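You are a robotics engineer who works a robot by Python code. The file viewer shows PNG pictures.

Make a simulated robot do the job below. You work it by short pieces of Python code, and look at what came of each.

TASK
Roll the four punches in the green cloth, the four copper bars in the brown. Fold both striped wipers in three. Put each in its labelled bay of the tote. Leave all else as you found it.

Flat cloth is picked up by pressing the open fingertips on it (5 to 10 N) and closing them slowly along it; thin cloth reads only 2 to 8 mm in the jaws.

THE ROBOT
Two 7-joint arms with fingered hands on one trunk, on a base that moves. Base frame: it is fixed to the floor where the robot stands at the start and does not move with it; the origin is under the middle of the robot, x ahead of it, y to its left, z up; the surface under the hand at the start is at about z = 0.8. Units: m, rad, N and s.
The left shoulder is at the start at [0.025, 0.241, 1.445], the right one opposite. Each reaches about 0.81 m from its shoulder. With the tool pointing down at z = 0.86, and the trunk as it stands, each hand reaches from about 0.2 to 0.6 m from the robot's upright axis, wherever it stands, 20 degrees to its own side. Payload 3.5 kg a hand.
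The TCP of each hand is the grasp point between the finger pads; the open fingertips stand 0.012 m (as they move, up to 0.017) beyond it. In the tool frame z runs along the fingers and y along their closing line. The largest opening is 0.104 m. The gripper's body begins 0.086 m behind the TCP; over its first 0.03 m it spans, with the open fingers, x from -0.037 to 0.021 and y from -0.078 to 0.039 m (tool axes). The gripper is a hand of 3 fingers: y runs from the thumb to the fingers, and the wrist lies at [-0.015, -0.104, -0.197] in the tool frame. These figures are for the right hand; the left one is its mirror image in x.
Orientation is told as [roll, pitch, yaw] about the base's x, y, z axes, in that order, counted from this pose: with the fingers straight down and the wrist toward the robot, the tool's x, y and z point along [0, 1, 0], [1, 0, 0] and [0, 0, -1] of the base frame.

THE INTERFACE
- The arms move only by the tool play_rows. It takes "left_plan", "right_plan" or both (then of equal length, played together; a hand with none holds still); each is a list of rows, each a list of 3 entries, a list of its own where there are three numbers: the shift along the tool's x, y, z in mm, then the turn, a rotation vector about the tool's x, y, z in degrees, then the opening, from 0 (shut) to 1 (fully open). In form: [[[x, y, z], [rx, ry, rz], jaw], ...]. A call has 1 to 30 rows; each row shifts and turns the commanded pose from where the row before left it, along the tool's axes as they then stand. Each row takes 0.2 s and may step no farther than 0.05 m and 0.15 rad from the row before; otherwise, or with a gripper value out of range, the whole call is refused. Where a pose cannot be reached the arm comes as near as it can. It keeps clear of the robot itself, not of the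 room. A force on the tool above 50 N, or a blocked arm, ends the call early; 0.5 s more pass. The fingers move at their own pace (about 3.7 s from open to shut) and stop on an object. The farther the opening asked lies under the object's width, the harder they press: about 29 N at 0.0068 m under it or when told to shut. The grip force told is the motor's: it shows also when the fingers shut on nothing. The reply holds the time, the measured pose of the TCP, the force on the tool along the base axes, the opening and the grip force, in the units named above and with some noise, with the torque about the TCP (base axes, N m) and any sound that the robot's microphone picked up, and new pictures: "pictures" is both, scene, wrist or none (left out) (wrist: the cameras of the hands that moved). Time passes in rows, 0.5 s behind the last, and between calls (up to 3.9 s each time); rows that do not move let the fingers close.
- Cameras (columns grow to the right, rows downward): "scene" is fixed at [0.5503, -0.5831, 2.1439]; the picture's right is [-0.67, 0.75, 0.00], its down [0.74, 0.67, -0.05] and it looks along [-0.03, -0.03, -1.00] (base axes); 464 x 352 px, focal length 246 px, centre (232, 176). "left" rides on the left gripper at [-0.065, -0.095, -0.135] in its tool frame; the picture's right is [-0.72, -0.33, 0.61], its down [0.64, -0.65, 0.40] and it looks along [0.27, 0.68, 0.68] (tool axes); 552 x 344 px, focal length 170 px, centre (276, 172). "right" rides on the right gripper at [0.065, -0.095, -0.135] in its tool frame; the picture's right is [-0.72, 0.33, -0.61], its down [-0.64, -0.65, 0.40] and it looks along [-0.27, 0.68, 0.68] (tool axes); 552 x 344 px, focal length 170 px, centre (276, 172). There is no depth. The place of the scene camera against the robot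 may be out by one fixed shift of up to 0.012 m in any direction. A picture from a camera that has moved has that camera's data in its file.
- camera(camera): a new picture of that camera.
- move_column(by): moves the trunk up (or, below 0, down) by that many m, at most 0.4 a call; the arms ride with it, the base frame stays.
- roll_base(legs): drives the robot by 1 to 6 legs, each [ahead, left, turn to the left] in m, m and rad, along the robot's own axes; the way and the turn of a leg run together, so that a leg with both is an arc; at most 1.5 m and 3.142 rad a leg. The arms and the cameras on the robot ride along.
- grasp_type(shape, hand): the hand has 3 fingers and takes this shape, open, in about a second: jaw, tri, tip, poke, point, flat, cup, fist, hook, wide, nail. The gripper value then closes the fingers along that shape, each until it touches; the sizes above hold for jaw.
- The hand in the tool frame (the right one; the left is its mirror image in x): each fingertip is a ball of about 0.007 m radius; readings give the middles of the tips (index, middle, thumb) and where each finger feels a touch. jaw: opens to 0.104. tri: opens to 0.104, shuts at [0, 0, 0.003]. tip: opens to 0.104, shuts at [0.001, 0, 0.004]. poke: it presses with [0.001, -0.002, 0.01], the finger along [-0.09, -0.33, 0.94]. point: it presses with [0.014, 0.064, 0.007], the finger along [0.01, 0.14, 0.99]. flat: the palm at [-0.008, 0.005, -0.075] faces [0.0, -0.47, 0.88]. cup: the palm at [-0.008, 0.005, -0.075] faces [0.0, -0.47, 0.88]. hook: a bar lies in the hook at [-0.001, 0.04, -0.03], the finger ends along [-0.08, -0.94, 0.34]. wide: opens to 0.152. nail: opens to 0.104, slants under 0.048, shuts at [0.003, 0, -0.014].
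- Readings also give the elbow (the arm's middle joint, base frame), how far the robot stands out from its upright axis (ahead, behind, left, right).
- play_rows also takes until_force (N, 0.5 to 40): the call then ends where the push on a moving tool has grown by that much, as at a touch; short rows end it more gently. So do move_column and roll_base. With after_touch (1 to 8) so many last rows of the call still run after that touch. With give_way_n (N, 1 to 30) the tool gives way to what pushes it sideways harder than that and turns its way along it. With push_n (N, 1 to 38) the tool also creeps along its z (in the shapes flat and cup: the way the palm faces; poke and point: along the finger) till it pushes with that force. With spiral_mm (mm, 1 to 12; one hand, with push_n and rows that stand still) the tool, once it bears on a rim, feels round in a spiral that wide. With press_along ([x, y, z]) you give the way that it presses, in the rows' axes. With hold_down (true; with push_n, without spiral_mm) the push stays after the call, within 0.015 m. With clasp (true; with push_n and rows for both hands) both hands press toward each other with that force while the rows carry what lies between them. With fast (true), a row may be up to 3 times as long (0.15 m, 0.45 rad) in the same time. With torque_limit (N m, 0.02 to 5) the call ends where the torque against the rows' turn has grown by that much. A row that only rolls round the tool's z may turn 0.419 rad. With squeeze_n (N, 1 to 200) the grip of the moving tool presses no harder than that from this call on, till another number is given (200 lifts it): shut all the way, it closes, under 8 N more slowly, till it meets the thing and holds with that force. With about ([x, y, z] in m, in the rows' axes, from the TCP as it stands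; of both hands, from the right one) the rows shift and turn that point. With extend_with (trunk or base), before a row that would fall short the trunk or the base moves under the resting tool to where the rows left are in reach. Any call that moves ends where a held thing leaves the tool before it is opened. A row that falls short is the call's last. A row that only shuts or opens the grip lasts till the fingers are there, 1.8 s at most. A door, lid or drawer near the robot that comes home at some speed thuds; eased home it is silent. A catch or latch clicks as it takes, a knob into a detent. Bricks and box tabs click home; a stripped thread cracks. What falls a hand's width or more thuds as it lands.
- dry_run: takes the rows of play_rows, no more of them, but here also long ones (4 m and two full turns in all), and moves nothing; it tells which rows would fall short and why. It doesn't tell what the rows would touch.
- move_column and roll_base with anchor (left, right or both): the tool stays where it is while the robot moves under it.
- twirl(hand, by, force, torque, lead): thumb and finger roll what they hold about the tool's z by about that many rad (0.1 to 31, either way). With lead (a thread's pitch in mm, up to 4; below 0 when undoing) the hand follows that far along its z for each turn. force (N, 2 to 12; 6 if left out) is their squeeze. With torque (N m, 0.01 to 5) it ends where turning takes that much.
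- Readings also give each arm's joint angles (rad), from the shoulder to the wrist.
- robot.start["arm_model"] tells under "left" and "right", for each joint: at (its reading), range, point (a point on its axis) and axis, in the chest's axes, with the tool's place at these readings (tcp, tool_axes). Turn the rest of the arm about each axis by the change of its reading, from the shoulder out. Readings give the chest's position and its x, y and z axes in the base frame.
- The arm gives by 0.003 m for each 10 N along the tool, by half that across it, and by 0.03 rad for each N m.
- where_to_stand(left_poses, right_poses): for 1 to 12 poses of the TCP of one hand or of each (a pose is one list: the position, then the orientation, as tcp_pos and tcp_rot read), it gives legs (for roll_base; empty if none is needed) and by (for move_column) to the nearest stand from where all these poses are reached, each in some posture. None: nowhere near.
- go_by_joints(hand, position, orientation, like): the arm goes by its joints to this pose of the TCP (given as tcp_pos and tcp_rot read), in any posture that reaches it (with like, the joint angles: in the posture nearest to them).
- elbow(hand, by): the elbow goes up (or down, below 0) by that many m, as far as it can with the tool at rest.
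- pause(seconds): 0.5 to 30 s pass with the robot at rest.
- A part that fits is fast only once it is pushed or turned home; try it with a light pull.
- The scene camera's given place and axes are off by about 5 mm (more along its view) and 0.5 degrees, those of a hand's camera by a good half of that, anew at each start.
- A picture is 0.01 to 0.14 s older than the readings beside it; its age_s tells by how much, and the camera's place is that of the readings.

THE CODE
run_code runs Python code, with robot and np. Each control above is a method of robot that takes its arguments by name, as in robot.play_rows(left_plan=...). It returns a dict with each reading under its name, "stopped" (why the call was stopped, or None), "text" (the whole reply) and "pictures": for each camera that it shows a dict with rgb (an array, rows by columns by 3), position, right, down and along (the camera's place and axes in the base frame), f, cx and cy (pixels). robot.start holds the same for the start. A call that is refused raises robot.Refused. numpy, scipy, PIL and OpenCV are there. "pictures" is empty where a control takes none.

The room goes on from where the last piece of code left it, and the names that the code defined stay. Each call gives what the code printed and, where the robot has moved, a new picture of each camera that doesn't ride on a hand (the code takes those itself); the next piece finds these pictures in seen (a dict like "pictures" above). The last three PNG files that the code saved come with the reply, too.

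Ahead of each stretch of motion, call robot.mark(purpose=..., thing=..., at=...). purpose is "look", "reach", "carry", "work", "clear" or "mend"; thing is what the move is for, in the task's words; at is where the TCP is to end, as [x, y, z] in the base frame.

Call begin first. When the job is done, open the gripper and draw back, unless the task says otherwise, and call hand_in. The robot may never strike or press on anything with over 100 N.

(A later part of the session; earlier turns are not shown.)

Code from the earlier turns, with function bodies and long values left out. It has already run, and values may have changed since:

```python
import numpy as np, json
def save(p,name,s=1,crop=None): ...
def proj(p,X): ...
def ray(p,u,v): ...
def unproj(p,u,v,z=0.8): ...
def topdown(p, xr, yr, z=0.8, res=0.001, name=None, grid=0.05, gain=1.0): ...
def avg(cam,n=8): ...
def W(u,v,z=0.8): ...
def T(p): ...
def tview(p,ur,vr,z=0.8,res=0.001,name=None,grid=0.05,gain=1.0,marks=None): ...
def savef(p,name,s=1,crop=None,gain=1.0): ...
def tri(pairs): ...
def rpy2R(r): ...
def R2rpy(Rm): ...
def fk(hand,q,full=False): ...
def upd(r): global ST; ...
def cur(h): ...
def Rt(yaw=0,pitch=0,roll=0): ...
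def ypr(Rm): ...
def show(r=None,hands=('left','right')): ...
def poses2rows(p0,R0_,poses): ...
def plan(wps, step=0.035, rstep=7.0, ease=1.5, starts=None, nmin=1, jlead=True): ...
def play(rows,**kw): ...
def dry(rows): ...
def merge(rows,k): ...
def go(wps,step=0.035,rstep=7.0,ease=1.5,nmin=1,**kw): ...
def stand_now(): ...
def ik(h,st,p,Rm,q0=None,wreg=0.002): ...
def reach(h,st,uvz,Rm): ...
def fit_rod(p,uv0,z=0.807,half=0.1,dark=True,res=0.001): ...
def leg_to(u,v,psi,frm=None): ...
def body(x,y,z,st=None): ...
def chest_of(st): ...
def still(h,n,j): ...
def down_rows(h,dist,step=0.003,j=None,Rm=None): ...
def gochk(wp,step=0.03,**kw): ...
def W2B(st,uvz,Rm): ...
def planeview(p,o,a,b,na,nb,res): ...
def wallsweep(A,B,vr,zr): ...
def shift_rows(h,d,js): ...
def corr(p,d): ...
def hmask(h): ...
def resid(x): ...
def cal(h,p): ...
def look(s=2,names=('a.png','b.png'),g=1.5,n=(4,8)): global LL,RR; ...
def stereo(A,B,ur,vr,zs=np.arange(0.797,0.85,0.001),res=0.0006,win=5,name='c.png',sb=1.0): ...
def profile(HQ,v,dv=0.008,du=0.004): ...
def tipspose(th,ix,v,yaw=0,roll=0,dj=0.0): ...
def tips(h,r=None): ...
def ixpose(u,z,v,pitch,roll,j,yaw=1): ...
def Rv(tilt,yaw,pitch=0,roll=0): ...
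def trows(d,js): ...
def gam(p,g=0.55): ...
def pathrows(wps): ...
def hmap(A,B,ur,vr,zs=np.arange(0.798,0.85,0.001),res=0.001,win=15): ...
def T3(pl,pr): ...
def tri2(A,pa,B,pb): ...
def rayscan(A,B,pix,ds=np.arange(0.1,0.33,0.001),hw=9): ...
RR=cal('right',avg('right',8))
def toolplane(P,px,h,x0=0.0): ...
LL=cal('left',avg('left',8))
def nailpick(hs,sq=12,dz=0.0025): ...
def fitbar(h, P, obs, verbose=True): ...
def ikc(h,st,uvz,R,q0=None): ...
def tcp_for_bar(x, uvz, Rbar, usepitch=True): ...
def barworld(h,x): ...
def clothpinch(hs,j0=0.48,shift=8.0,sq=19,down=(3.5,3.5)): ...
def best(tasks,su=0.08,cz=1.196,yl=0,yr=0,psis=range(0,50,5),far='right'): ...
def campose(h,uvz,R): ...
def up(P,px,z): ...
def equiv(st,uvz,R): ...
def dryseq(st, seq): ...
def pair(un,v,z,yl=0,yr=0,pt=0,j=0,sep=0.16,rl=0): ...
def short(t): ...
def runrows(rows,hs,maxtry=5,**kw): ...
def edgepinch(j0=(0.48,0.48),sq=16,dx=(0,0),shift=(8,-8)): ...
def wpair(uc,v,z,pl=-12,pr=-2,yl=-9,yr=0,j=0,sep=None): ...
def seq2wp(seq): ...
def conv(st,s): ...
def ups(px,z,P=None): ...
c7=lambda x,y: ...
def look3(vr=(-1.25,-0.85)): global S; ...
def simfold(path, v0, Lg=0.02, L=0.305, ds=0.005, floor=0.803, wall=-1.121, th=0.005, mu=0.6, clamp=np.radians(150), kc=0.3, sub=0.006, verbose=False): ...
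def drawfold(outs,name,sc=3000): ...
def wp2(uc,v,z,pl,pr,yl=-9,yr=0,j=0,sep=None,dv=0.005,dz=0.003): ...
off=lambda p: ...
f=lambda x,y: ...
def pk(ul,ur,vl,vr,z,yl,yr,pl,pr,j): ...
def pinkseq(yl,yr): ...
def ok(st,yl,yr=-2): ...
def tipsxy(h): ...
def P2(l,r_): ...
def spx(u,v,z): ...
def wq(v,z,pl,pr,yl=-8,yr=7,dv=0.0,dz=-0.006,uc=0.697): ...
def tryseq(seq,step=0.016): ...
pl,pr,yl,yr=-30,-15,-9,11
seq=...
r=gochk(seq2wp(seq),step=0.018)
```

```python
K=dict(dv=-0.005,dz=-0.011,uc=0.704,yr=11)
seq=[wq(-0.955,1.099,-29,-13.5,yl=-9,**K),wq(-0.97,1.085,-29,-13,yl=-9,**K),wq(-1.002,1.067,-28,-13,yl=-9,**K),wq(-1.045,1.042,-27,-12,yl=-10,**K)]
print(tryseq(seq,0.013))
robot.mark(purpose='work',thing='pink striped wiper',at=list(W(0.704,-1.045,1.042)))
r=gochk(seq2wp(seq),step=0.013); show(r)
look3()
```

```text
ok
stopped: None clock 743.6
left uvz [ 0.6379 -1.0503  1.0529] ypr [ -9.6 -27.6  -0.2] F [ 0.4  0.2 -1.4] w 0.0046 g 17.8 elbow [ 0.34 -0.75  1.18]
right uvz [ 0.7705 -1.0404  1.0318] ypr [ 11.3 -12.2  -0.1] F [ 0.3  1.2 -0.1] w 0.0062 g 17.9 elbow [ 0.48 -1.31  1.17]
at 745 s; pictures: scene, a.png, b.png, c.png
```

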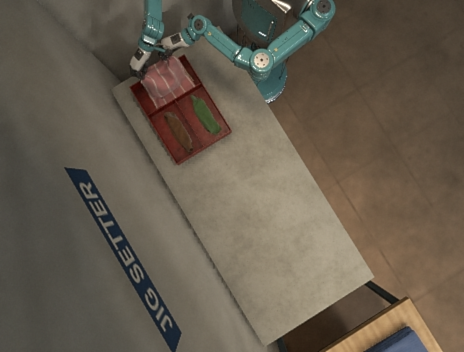

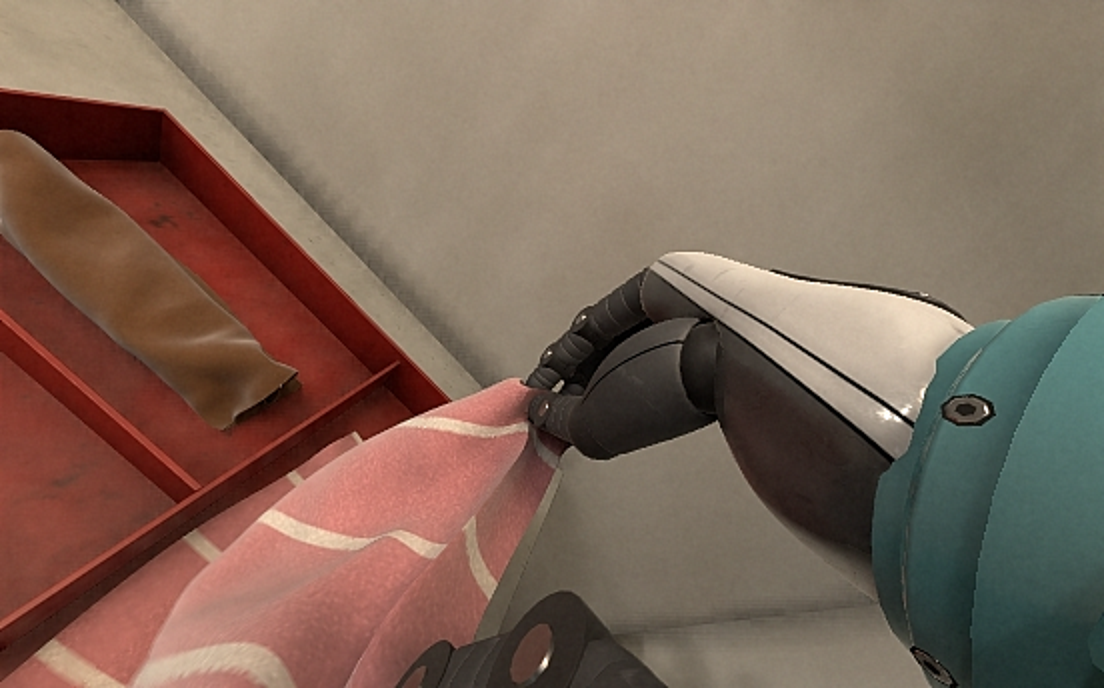

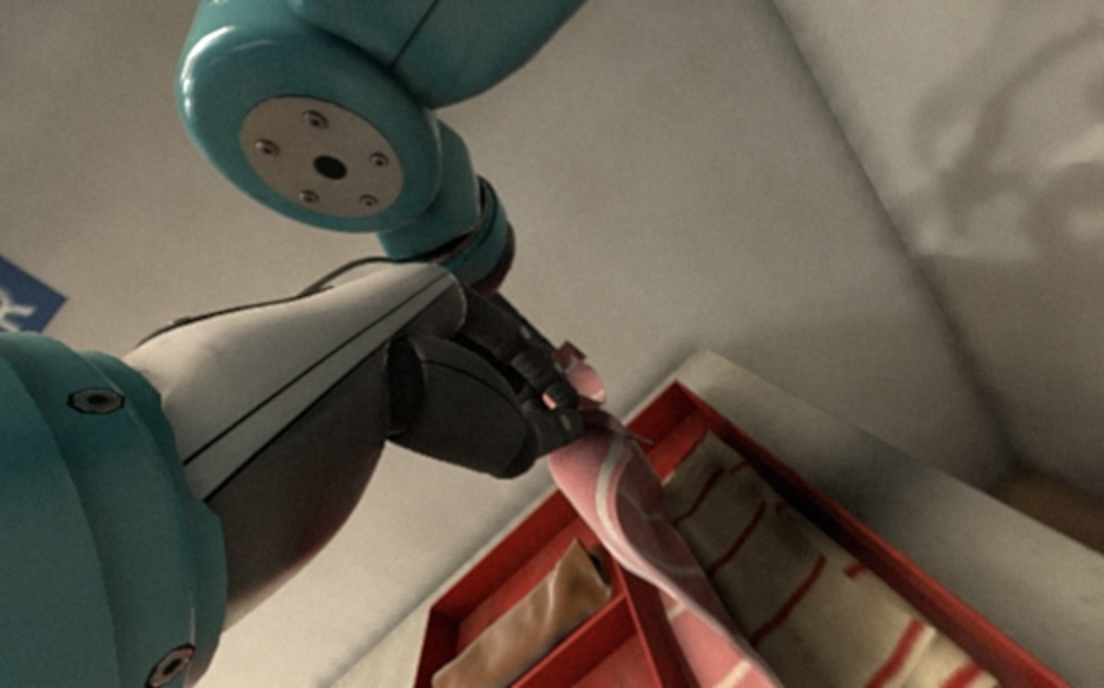

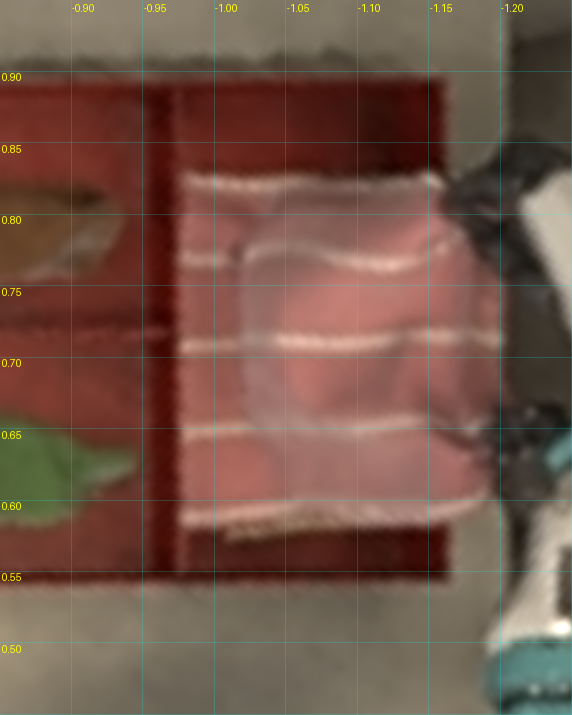

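```python
K=dict(dv=-0.004,dz=-0.010,uc=0.703,yr=10)
seq=[wq(-1.085,1.02,-26,-11,yl=-12,**K),wq(-1.128,1.012,-25,-11,yl=-14,**K)]
print(tryseq(seq,0.012))
robot.mark(purpose='work',thing='pink striped wiper',at=list(W(0.703,-1.128,1.012)))
r=gochk(seq2wp(seq),step=0.012); show(r)
look3()
```

```text
ok
stopped: None clock 747.0
left uvz [ 0.6355 -1.1322  1.0224] ypr [-13.8 -24.8  -0.3] F [ 0.2  0.3 -1.6] w 0.0046 g 17.9 elbow [ 0.34 -0.82  1.17]
right uvz [ 0.7695 -1.124   1.0012] ypr [ 10.1 -10.9   0.2] F [0.4 1.6 0.1] w 0.0062 g 18.4 elbow [ 0.46 -1.38  1.16]
at 747 s; pictures: scene, a.png, b.png, c.png
```

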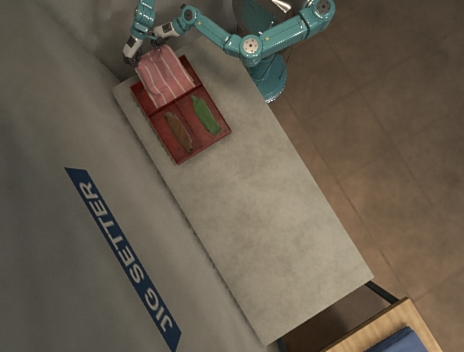

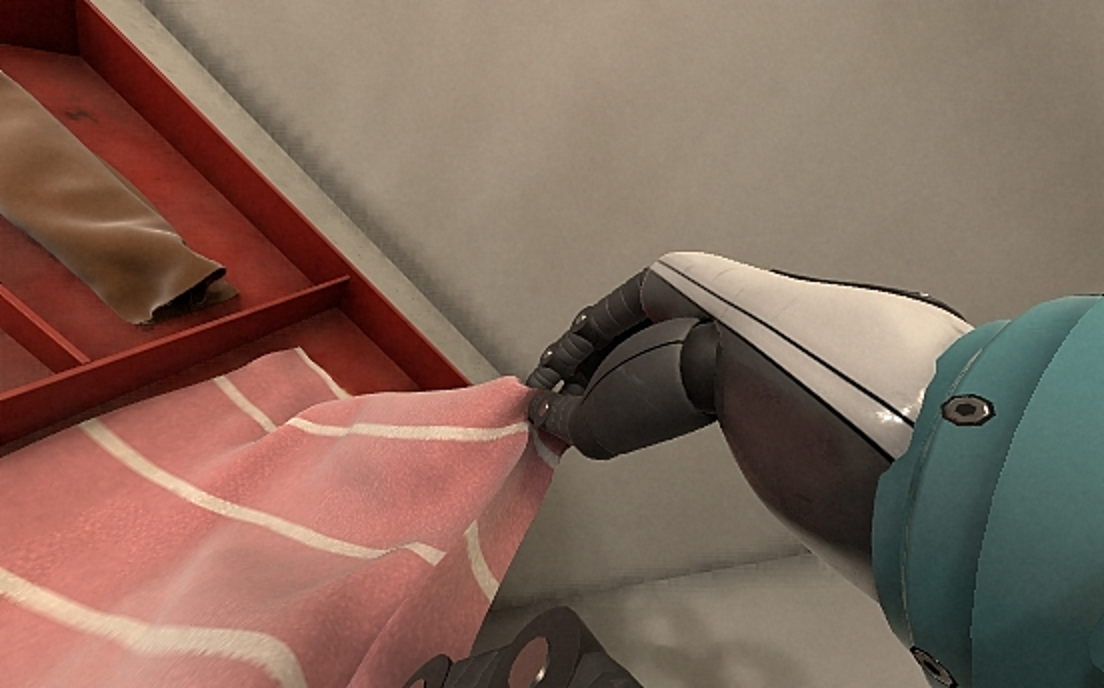

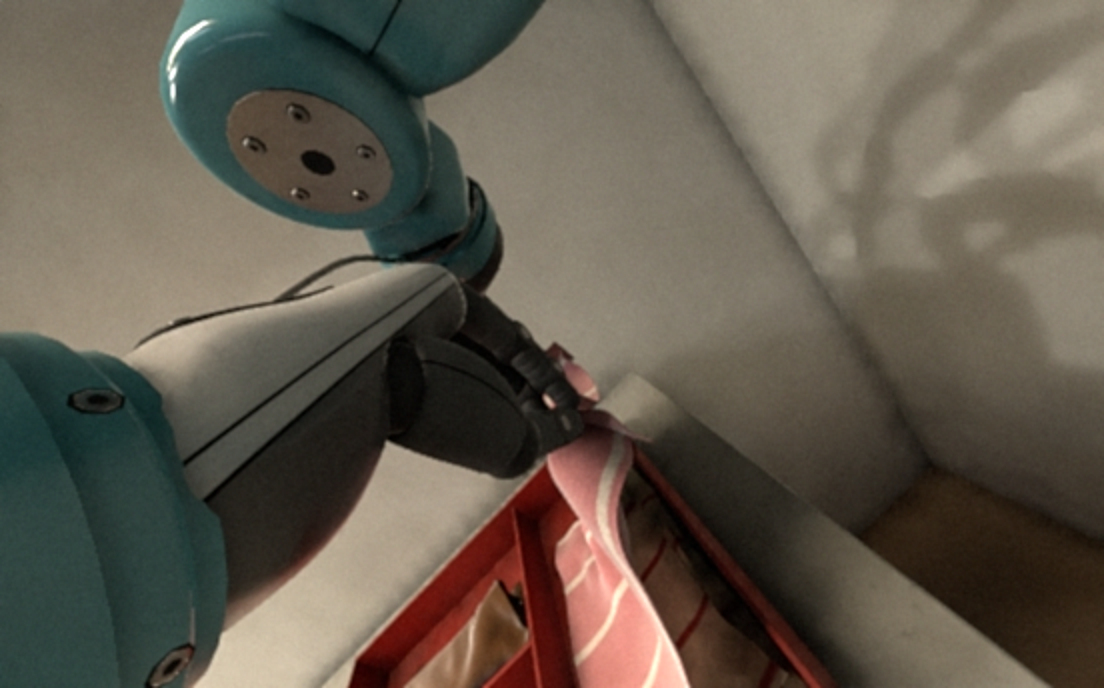

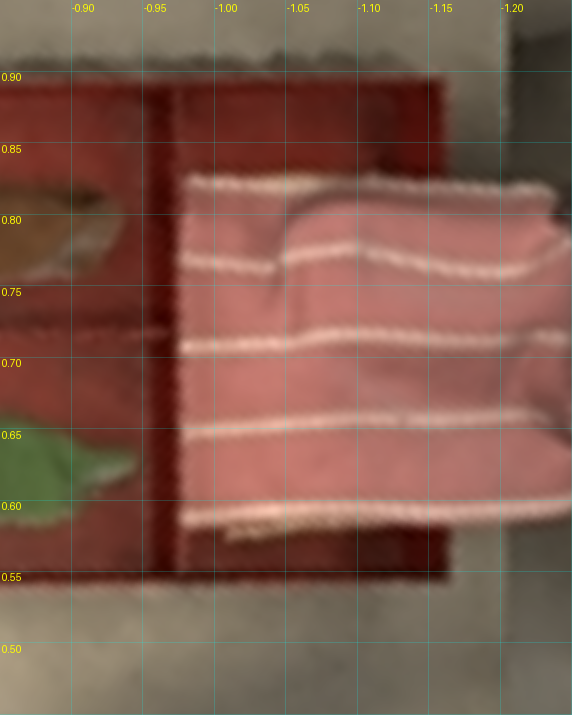

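```python
SEP=0.134
seq=[wq(-1.09,0.992,-22,-9,yl=-12,yr=9,dv=-0.003,dz=-0.008,uc=0.702),wq(-1.051,0.958,-19,-7,yl=-10,yr=7,dv=-0.002,dz=-0.006,uc=0.701),wq(-1.013,0.915,-16,-4,yl=-8,yr=5,dv=-0.001,dz=-0.004,uc=0.700)]
print(tryseq(seq,0.013))
robot.mark(purpose='work',thing='pink striped wiper',at=list(W(0.70,-1.013,0.915)))
r=gochk(seq2wp(seq),step=0.013); show(r)
look3()
tview(LL,(0.52,0.90),(-1.16,-0.92),z=0.825,res=0.0005,name='a.png',gain=2.2)
```

```text
ok
stopped: None clock 750.2
left uvz [ 0.6334 -1.0131  0.9186] ypr [ -8.4 -15.8   0.3] F [-0.2  0.7 -0.9] w 0.0046 g 18.0 elbow [ 0.33 -0.75  1.11]
right uvz [ 0.7673 -1.0125  0.911 ] ypr [ 4.9 -4.2 -0.1] F [-0.1  0.5 -0.8] w 0.0062 g 17.7 elbow [ 0.48 -1.26  1.12]
at 750 s; pictures: scene, b.png, c.png, a.png
```

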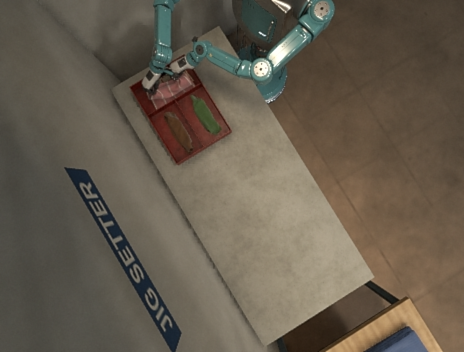

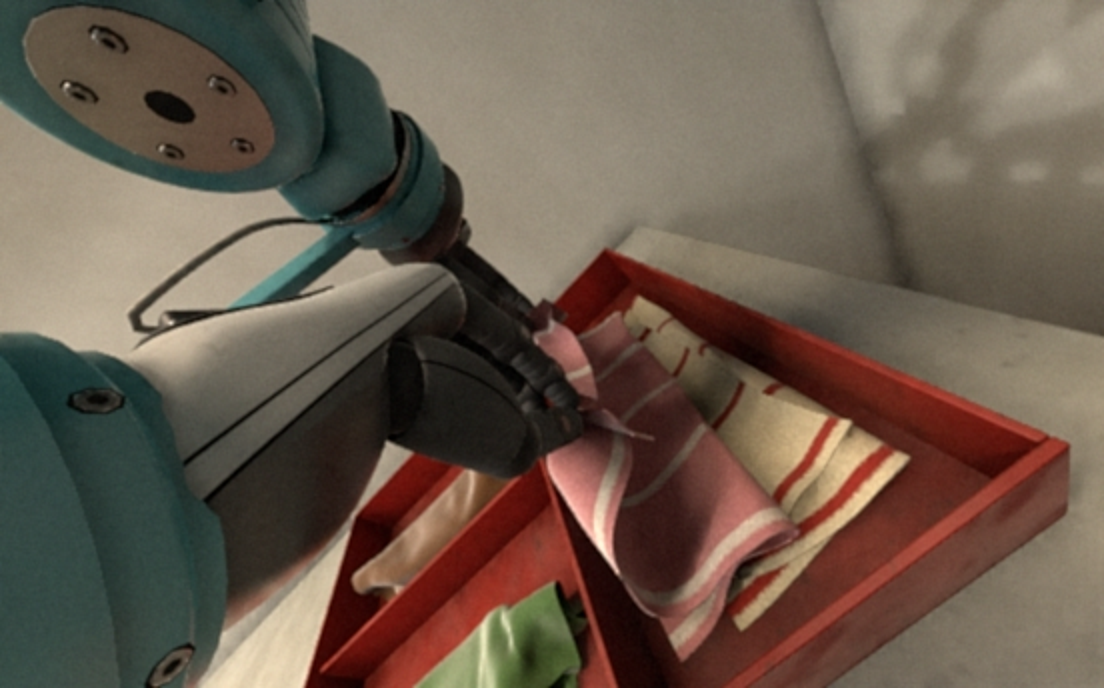

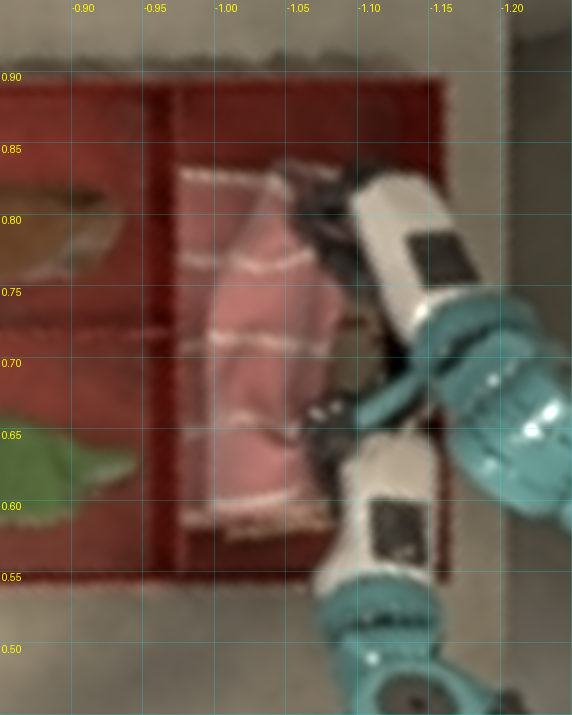

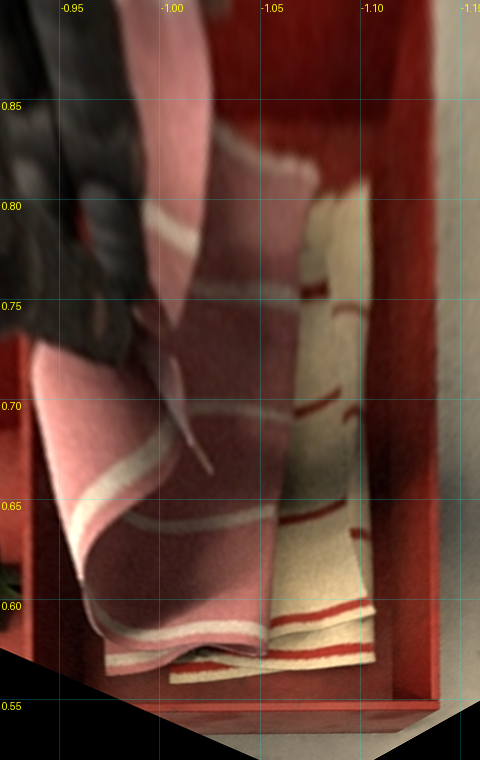

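```python
SEP=0.133
seq=[wq(-1.055,0.96,-18,-7,yl=-10,yr=7,dv=-0.005,dz=-0.001,uc=0.701),wq(-1.108,0.993,-21,-9,yl=-14,yr=8,dv=-0.008,dz=0.0,uc=0.702)]
seq2=[wq(-1.093,0.985,-20,-9,yl=-13,yr=8,dv=-0.009,dz=0.001,uc=0.702),wq(-1.054,0.954,-18,-7,yl=-10,yr=7,dv=-0.008,dz=0.003,uc=0.701),wq(-1.016,0.911,-15,-4,yl=-8,yr=5,dv=-0.007,dz=0.005,uc=0.700)]
print(tryseq(seq+seq2,0.014))
robot.mark(purpose='mend',thing='pink striped wiper',at=list(W(0.70,-1.016,0.911)))
r=gochk(seq2wp(seq+seq2),step=0.014); show(r)
look3()
tview(LL,(0.52,0.90),(-1.16,-0.92),z=0.825,res=0.0005,name='a.png',gain=2.2)
```

```text
ok
stopped: None clock 754.8
left uvz [ 0.6337 -1.0232  0.9064] ypr [ -7.9 -15.1  -0.1] F [-1.2 -0.4 -0.2] w 0.0046 g 18.5 elbow [ 0.33 -0.76  1.11]
right uvz [ 0.7662 -1.009   0.9161] ypr [ 5.  -3.9 -0.1] F [-0.4  1.1  0.6] w 0.0062 g 18.2 elbow [ 0.48 -1.25  1.12]
at 755 s; pictures: scene, b.png, c.png, a.png
```

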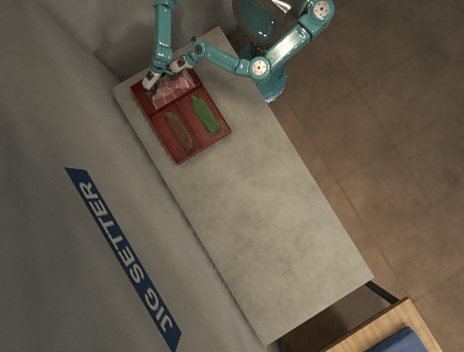

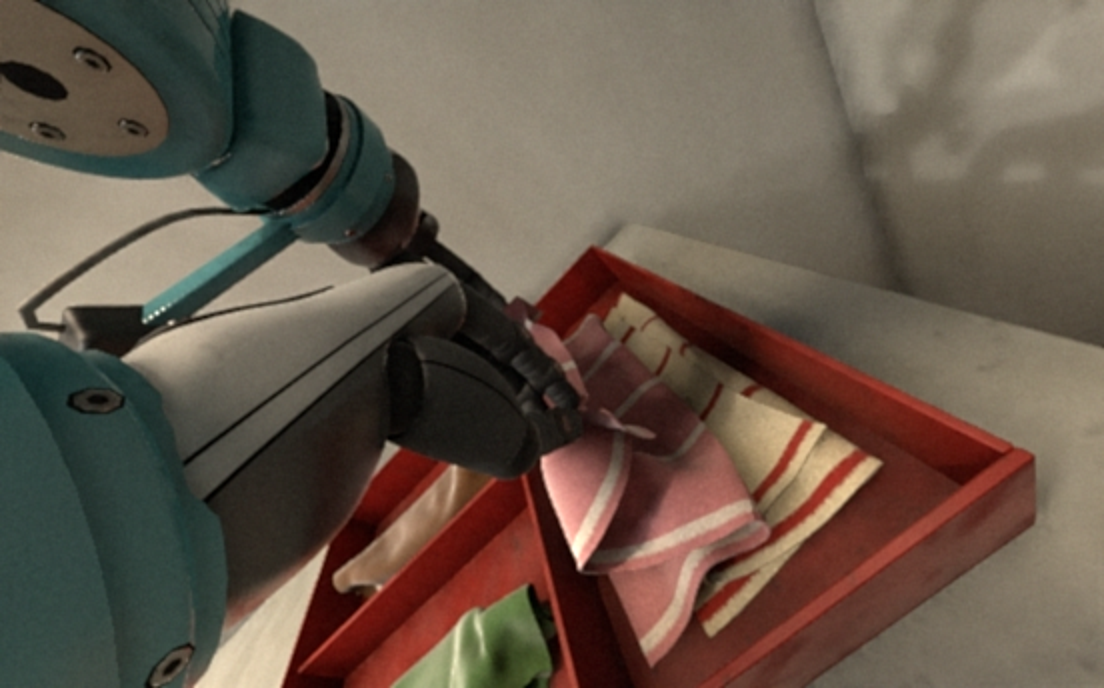

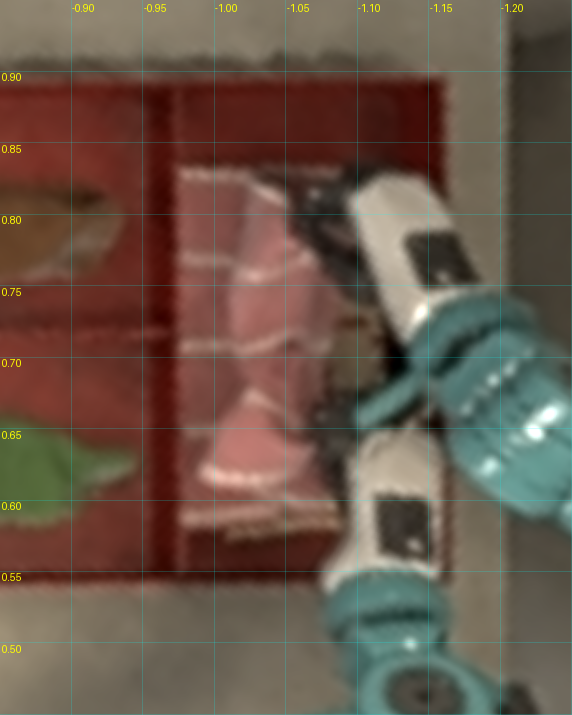

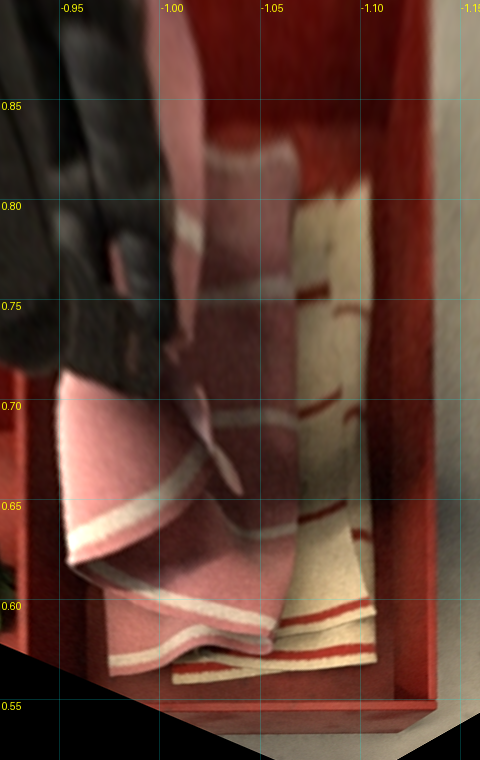

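```python
SEP=0.134
seq=[wq(-0.998,0.892,-13,-3,yl=-7,yr=4,dv=-0.005,dz=0.003,uc=0.699),wq(-0.994,0.872,-12,-2,yl=-7,yr=3,dv=-0.003,dz=0.001,uc=0.698)]
print(tryseq(seq,0.01))
robot.mark(purpose='work',thing='pink striped wiper',at=list(W(0.698,-0.994,0.872)))
r=gochk(seq2wp(seq),step=0.01); show(r)
look3()
```

```text
ok
stopped: None clock 756.7
left uvz [ 0.6309 -0.9972  0.8716] ypr [ -7.2 -11.9   0. ] F [-0.9 -0.1 -0.4] w 0.0046 g 18.1 elbow [ 0.32 -0.75  1.1 ]
right uvz [ 0.7651 -0.9904  0.8731] ypr [ 3.2 -2.  -0. ] F [-0.1  1.4  0.5] w 0.0062 g 18.2 elbow [ 0.47 -1.22  1.11]
at 757 s; pictures: scene, a.png, b.png, c.png
```

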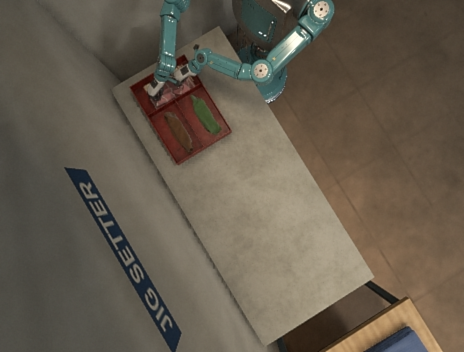

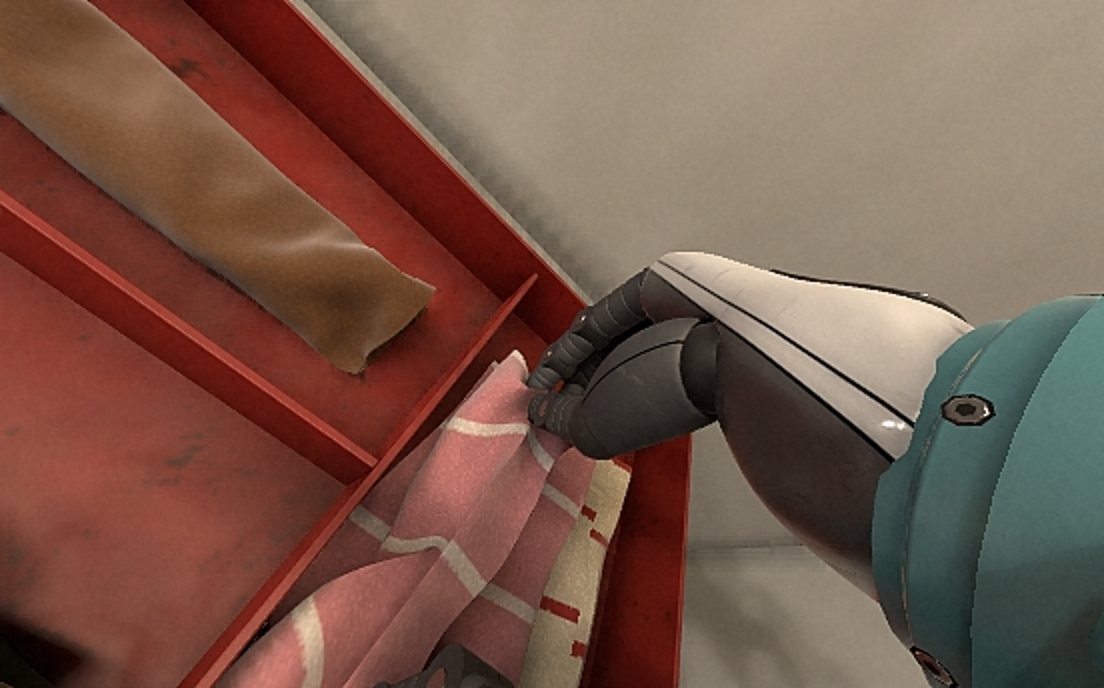

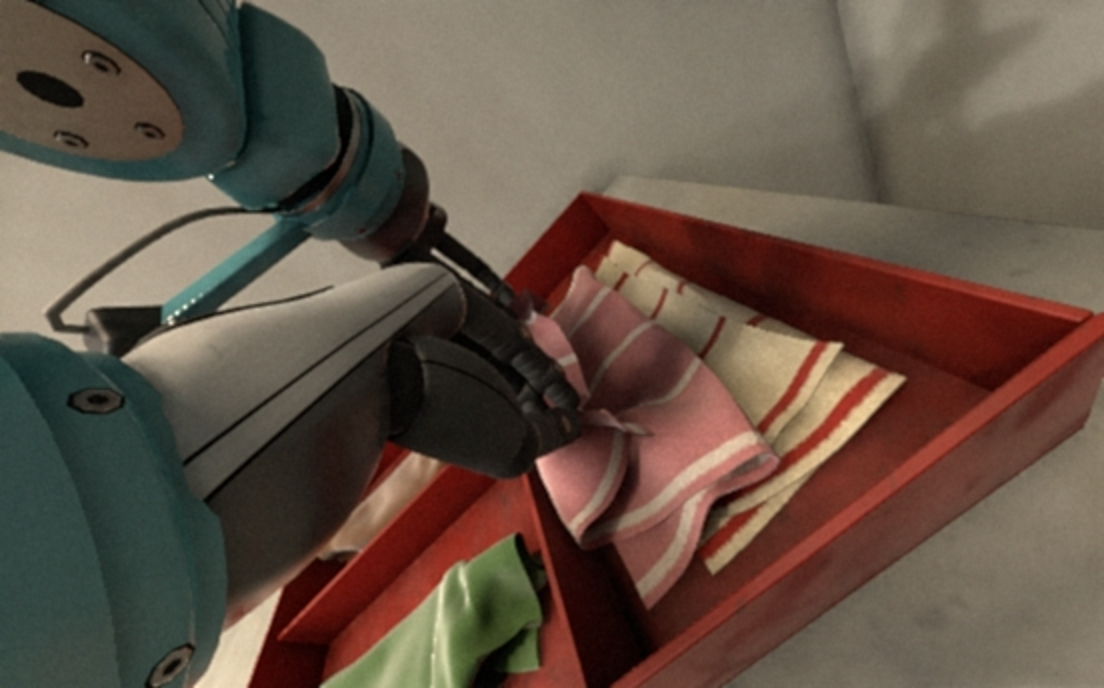

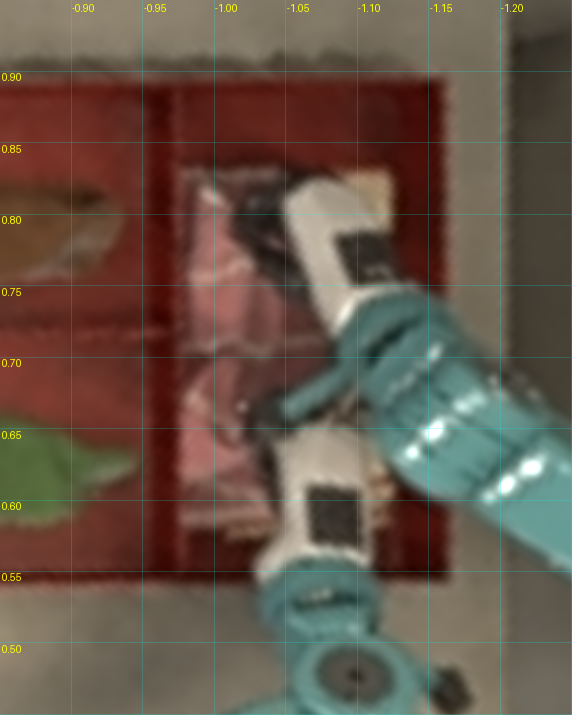

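```python
seq=[wq(-1.012,0.857,-10,-1,yl=-6,yr=2,dv=-0.003,dz=0.0,uc=0.698),wq(-1.04,0.84,-8,-1,yl=-5,yr=0,dv=-0.003,dz=0.0,uc=0.698)]
print(tryseq(seq,0.009))
robot.mark(purpose='work',thing='pink striped wiper',at=list(W(0.698,-1.04,0.84)))
r=gochk(seq2wp(seq),step=0.009); show(r)
look3()
```

```text
ok
stopped: None clock 758.6
left uvz [ 0.6311 -1.043   0.8404] ypr [-5.1 -8.1  0.2] F [-0.8  0.9 -0.3] w 0.0043 g 17.5 elbow [ 0.32 -0.81  1.08]
right uvz [ 0.7643 -1.0367  0.8398] ypr [-0.1 -1.  -0. ] F [ 0.6  1.9 -0.3] w 0.0062 g 17.7 elbow [ 0.47 -1.25  1.09]
at 759 s; pictures: scene, a.png, b.png, c.png
```

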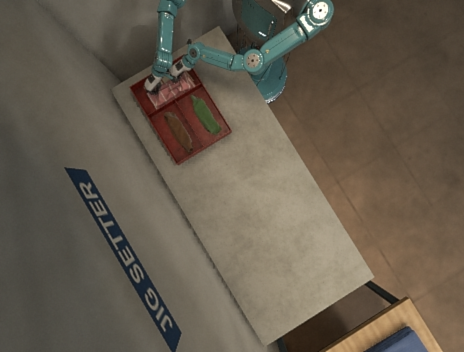

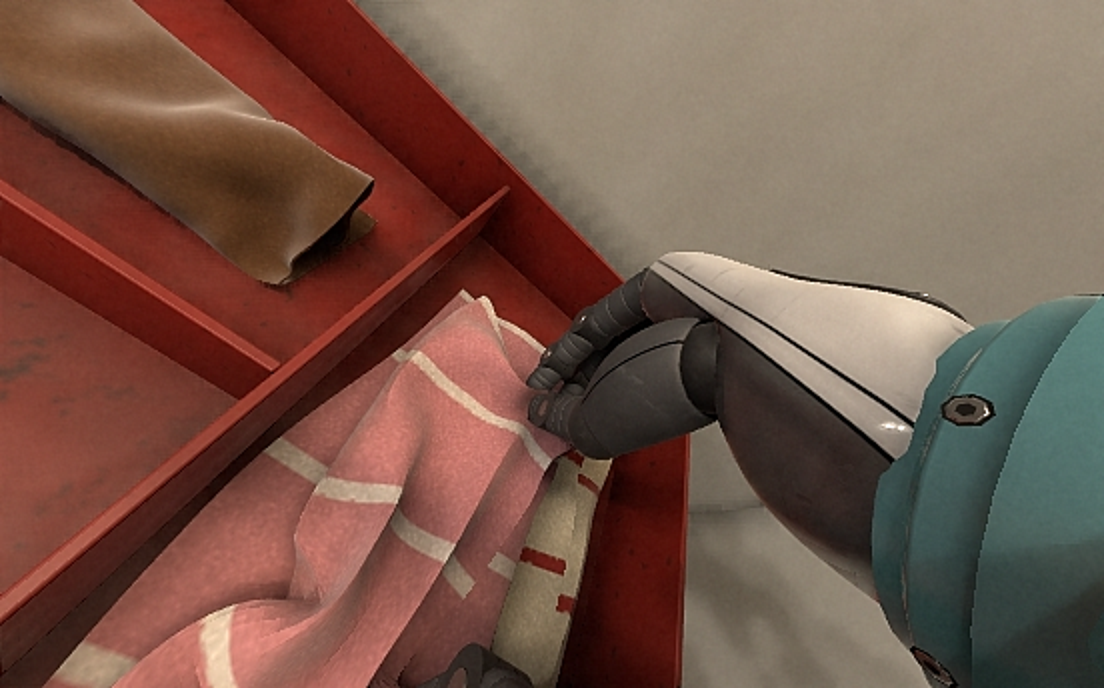

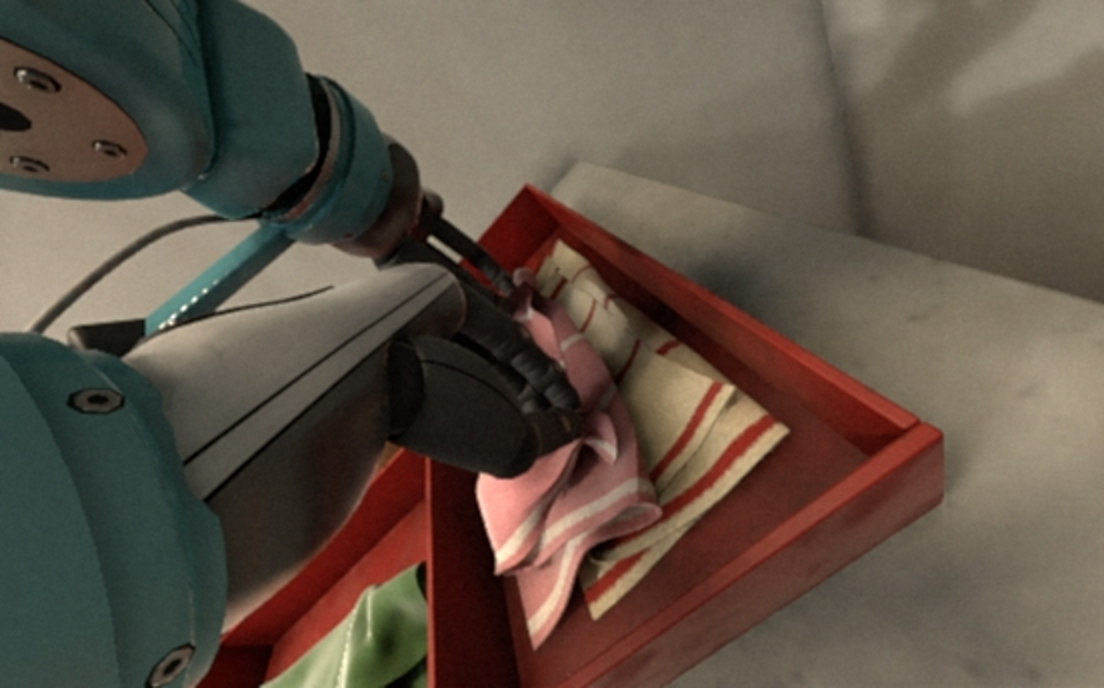

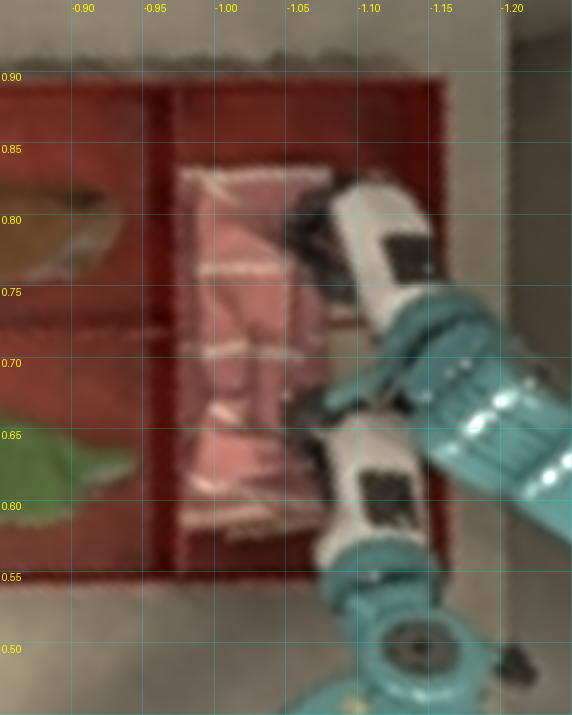

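```python
tview(RR,(0.62,0.86),(-1.12,-0.94),z=0.828,res=0.0003,name='a.png',gain=1.6,grid=0.02)
savef(LL,'b.png',7,(225,120,375,335),2.3)
savef(RR,'c.png',5,(60,135,310,344),1.6)
```

```text
at 759 s; pictures: a.png, b.png, c.png
```

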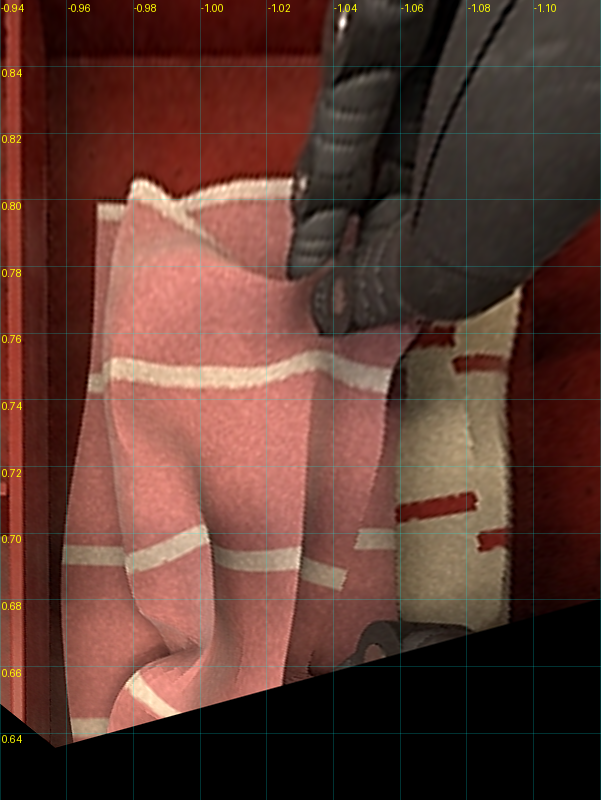

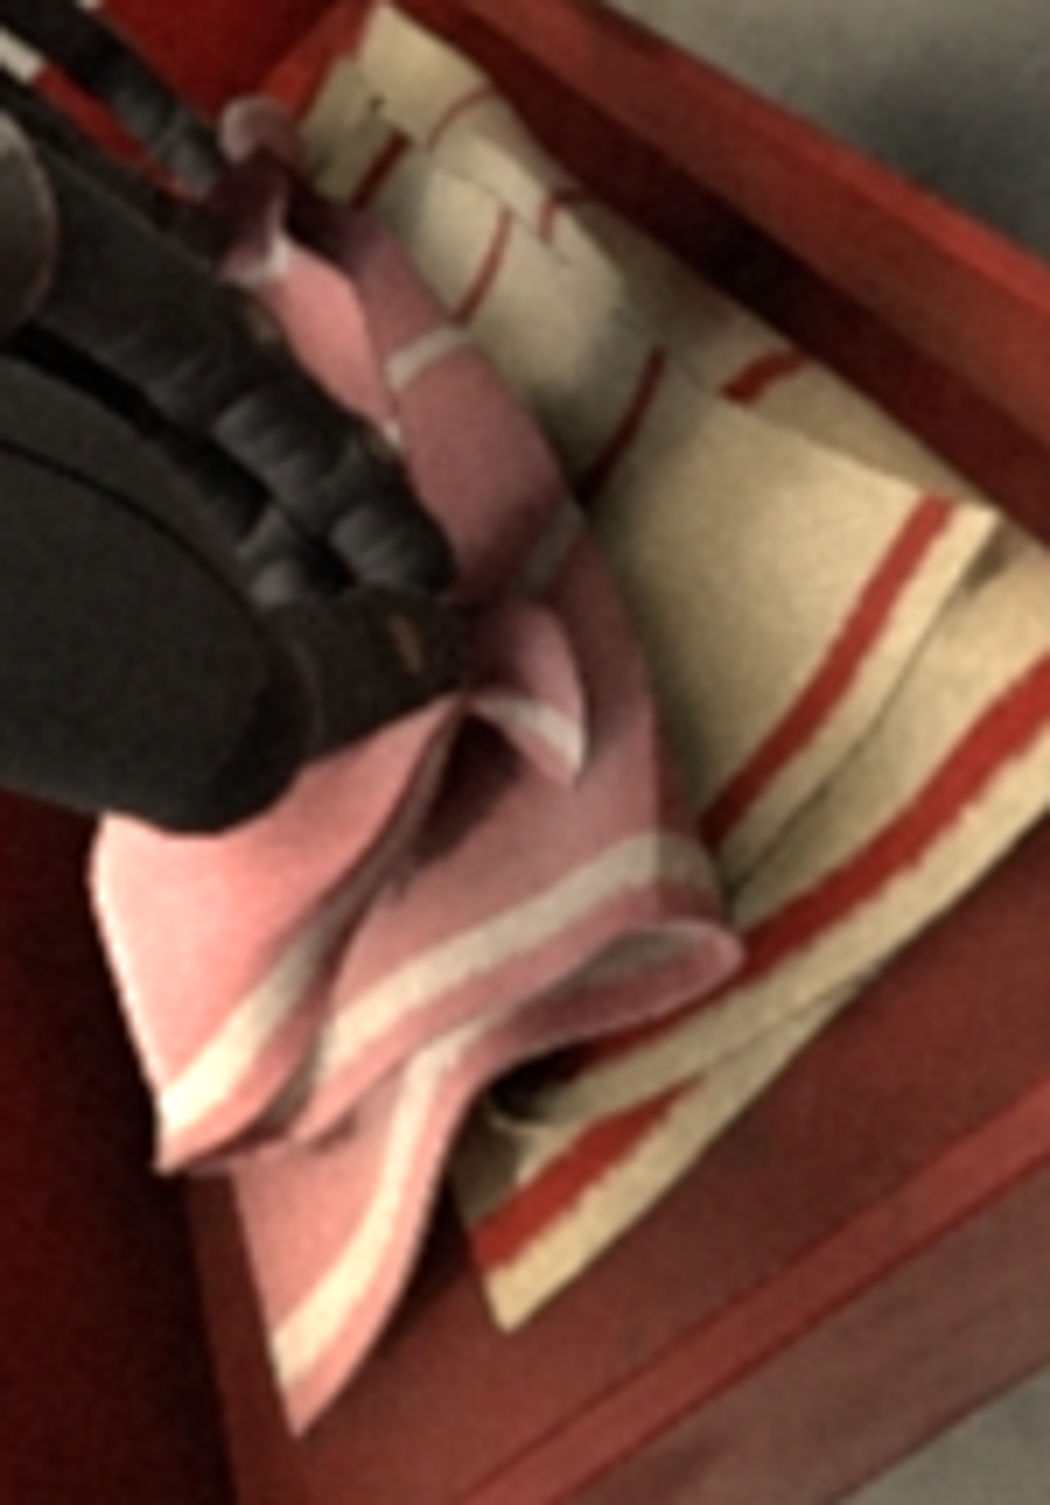

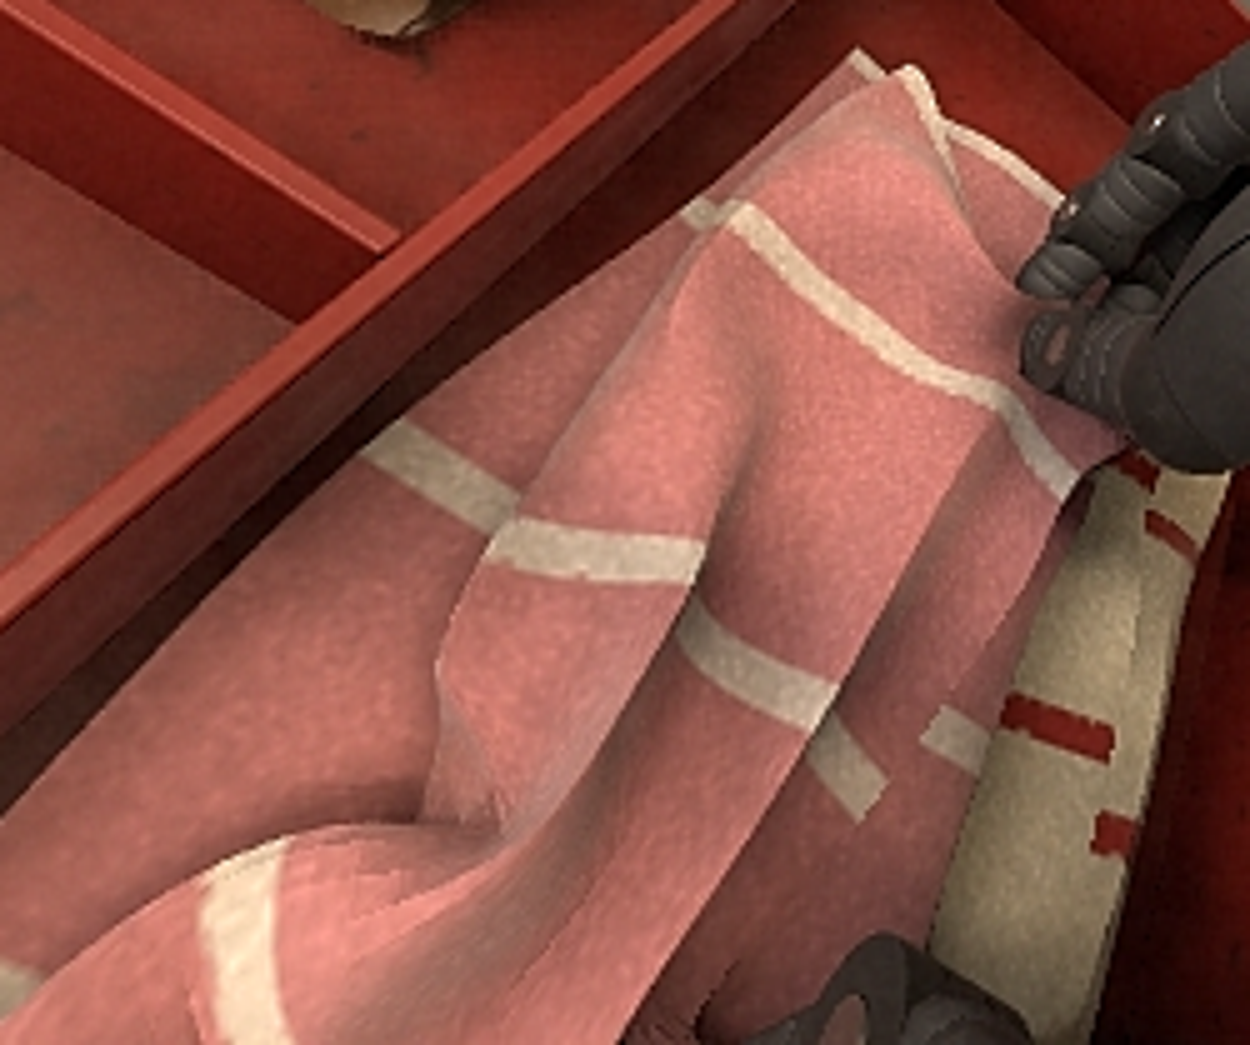

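```python
SEP=0.134
seq=[wq(-1.053,0.836,-7,-1,yl=-2,yr=2,dv=-0.009,dz=0.0,uc=0.698)]
print(tryseq(seq,0.005))
robot.mark(purpose='work',thing='pink striped wiper',at=list(W(0.698,-1.053,0.836)))
r=gochk(seq2wp(seq),step=0.005); show(r)
look(names=None)
tview(RR,(0.62,0.86),(-1.12,-0.94),z=0.828,res=0.0003,name='a.png',gain=1.6,grid=0.02)
savef(LL,'b.png',7,(215,120,365,335),2.3)
savef(RR,'c.png',5,(40,125,310,344),1.6)
```

```text
ok
stopped: None clock 760.3
left uvz [ 0.6312 -1.0622  0.8357] ypr [-1.6 -6.9 -0.3] F [-0.2  0.7 -0.9] w 0.0043 g 17.7 elbow [ 0.32 -0.84  1.08]
right uvz [ 0.7651 -1.0447  0.8367] ypr [ 1.6 -1.  -0.1] F [ 0.1  1.6 -0.3] w 0.0062 g 18.5 elbow [ 0.47 -1.26  1.09]
at 760 s; pictures: scene, a.png, b.png, c.png
```

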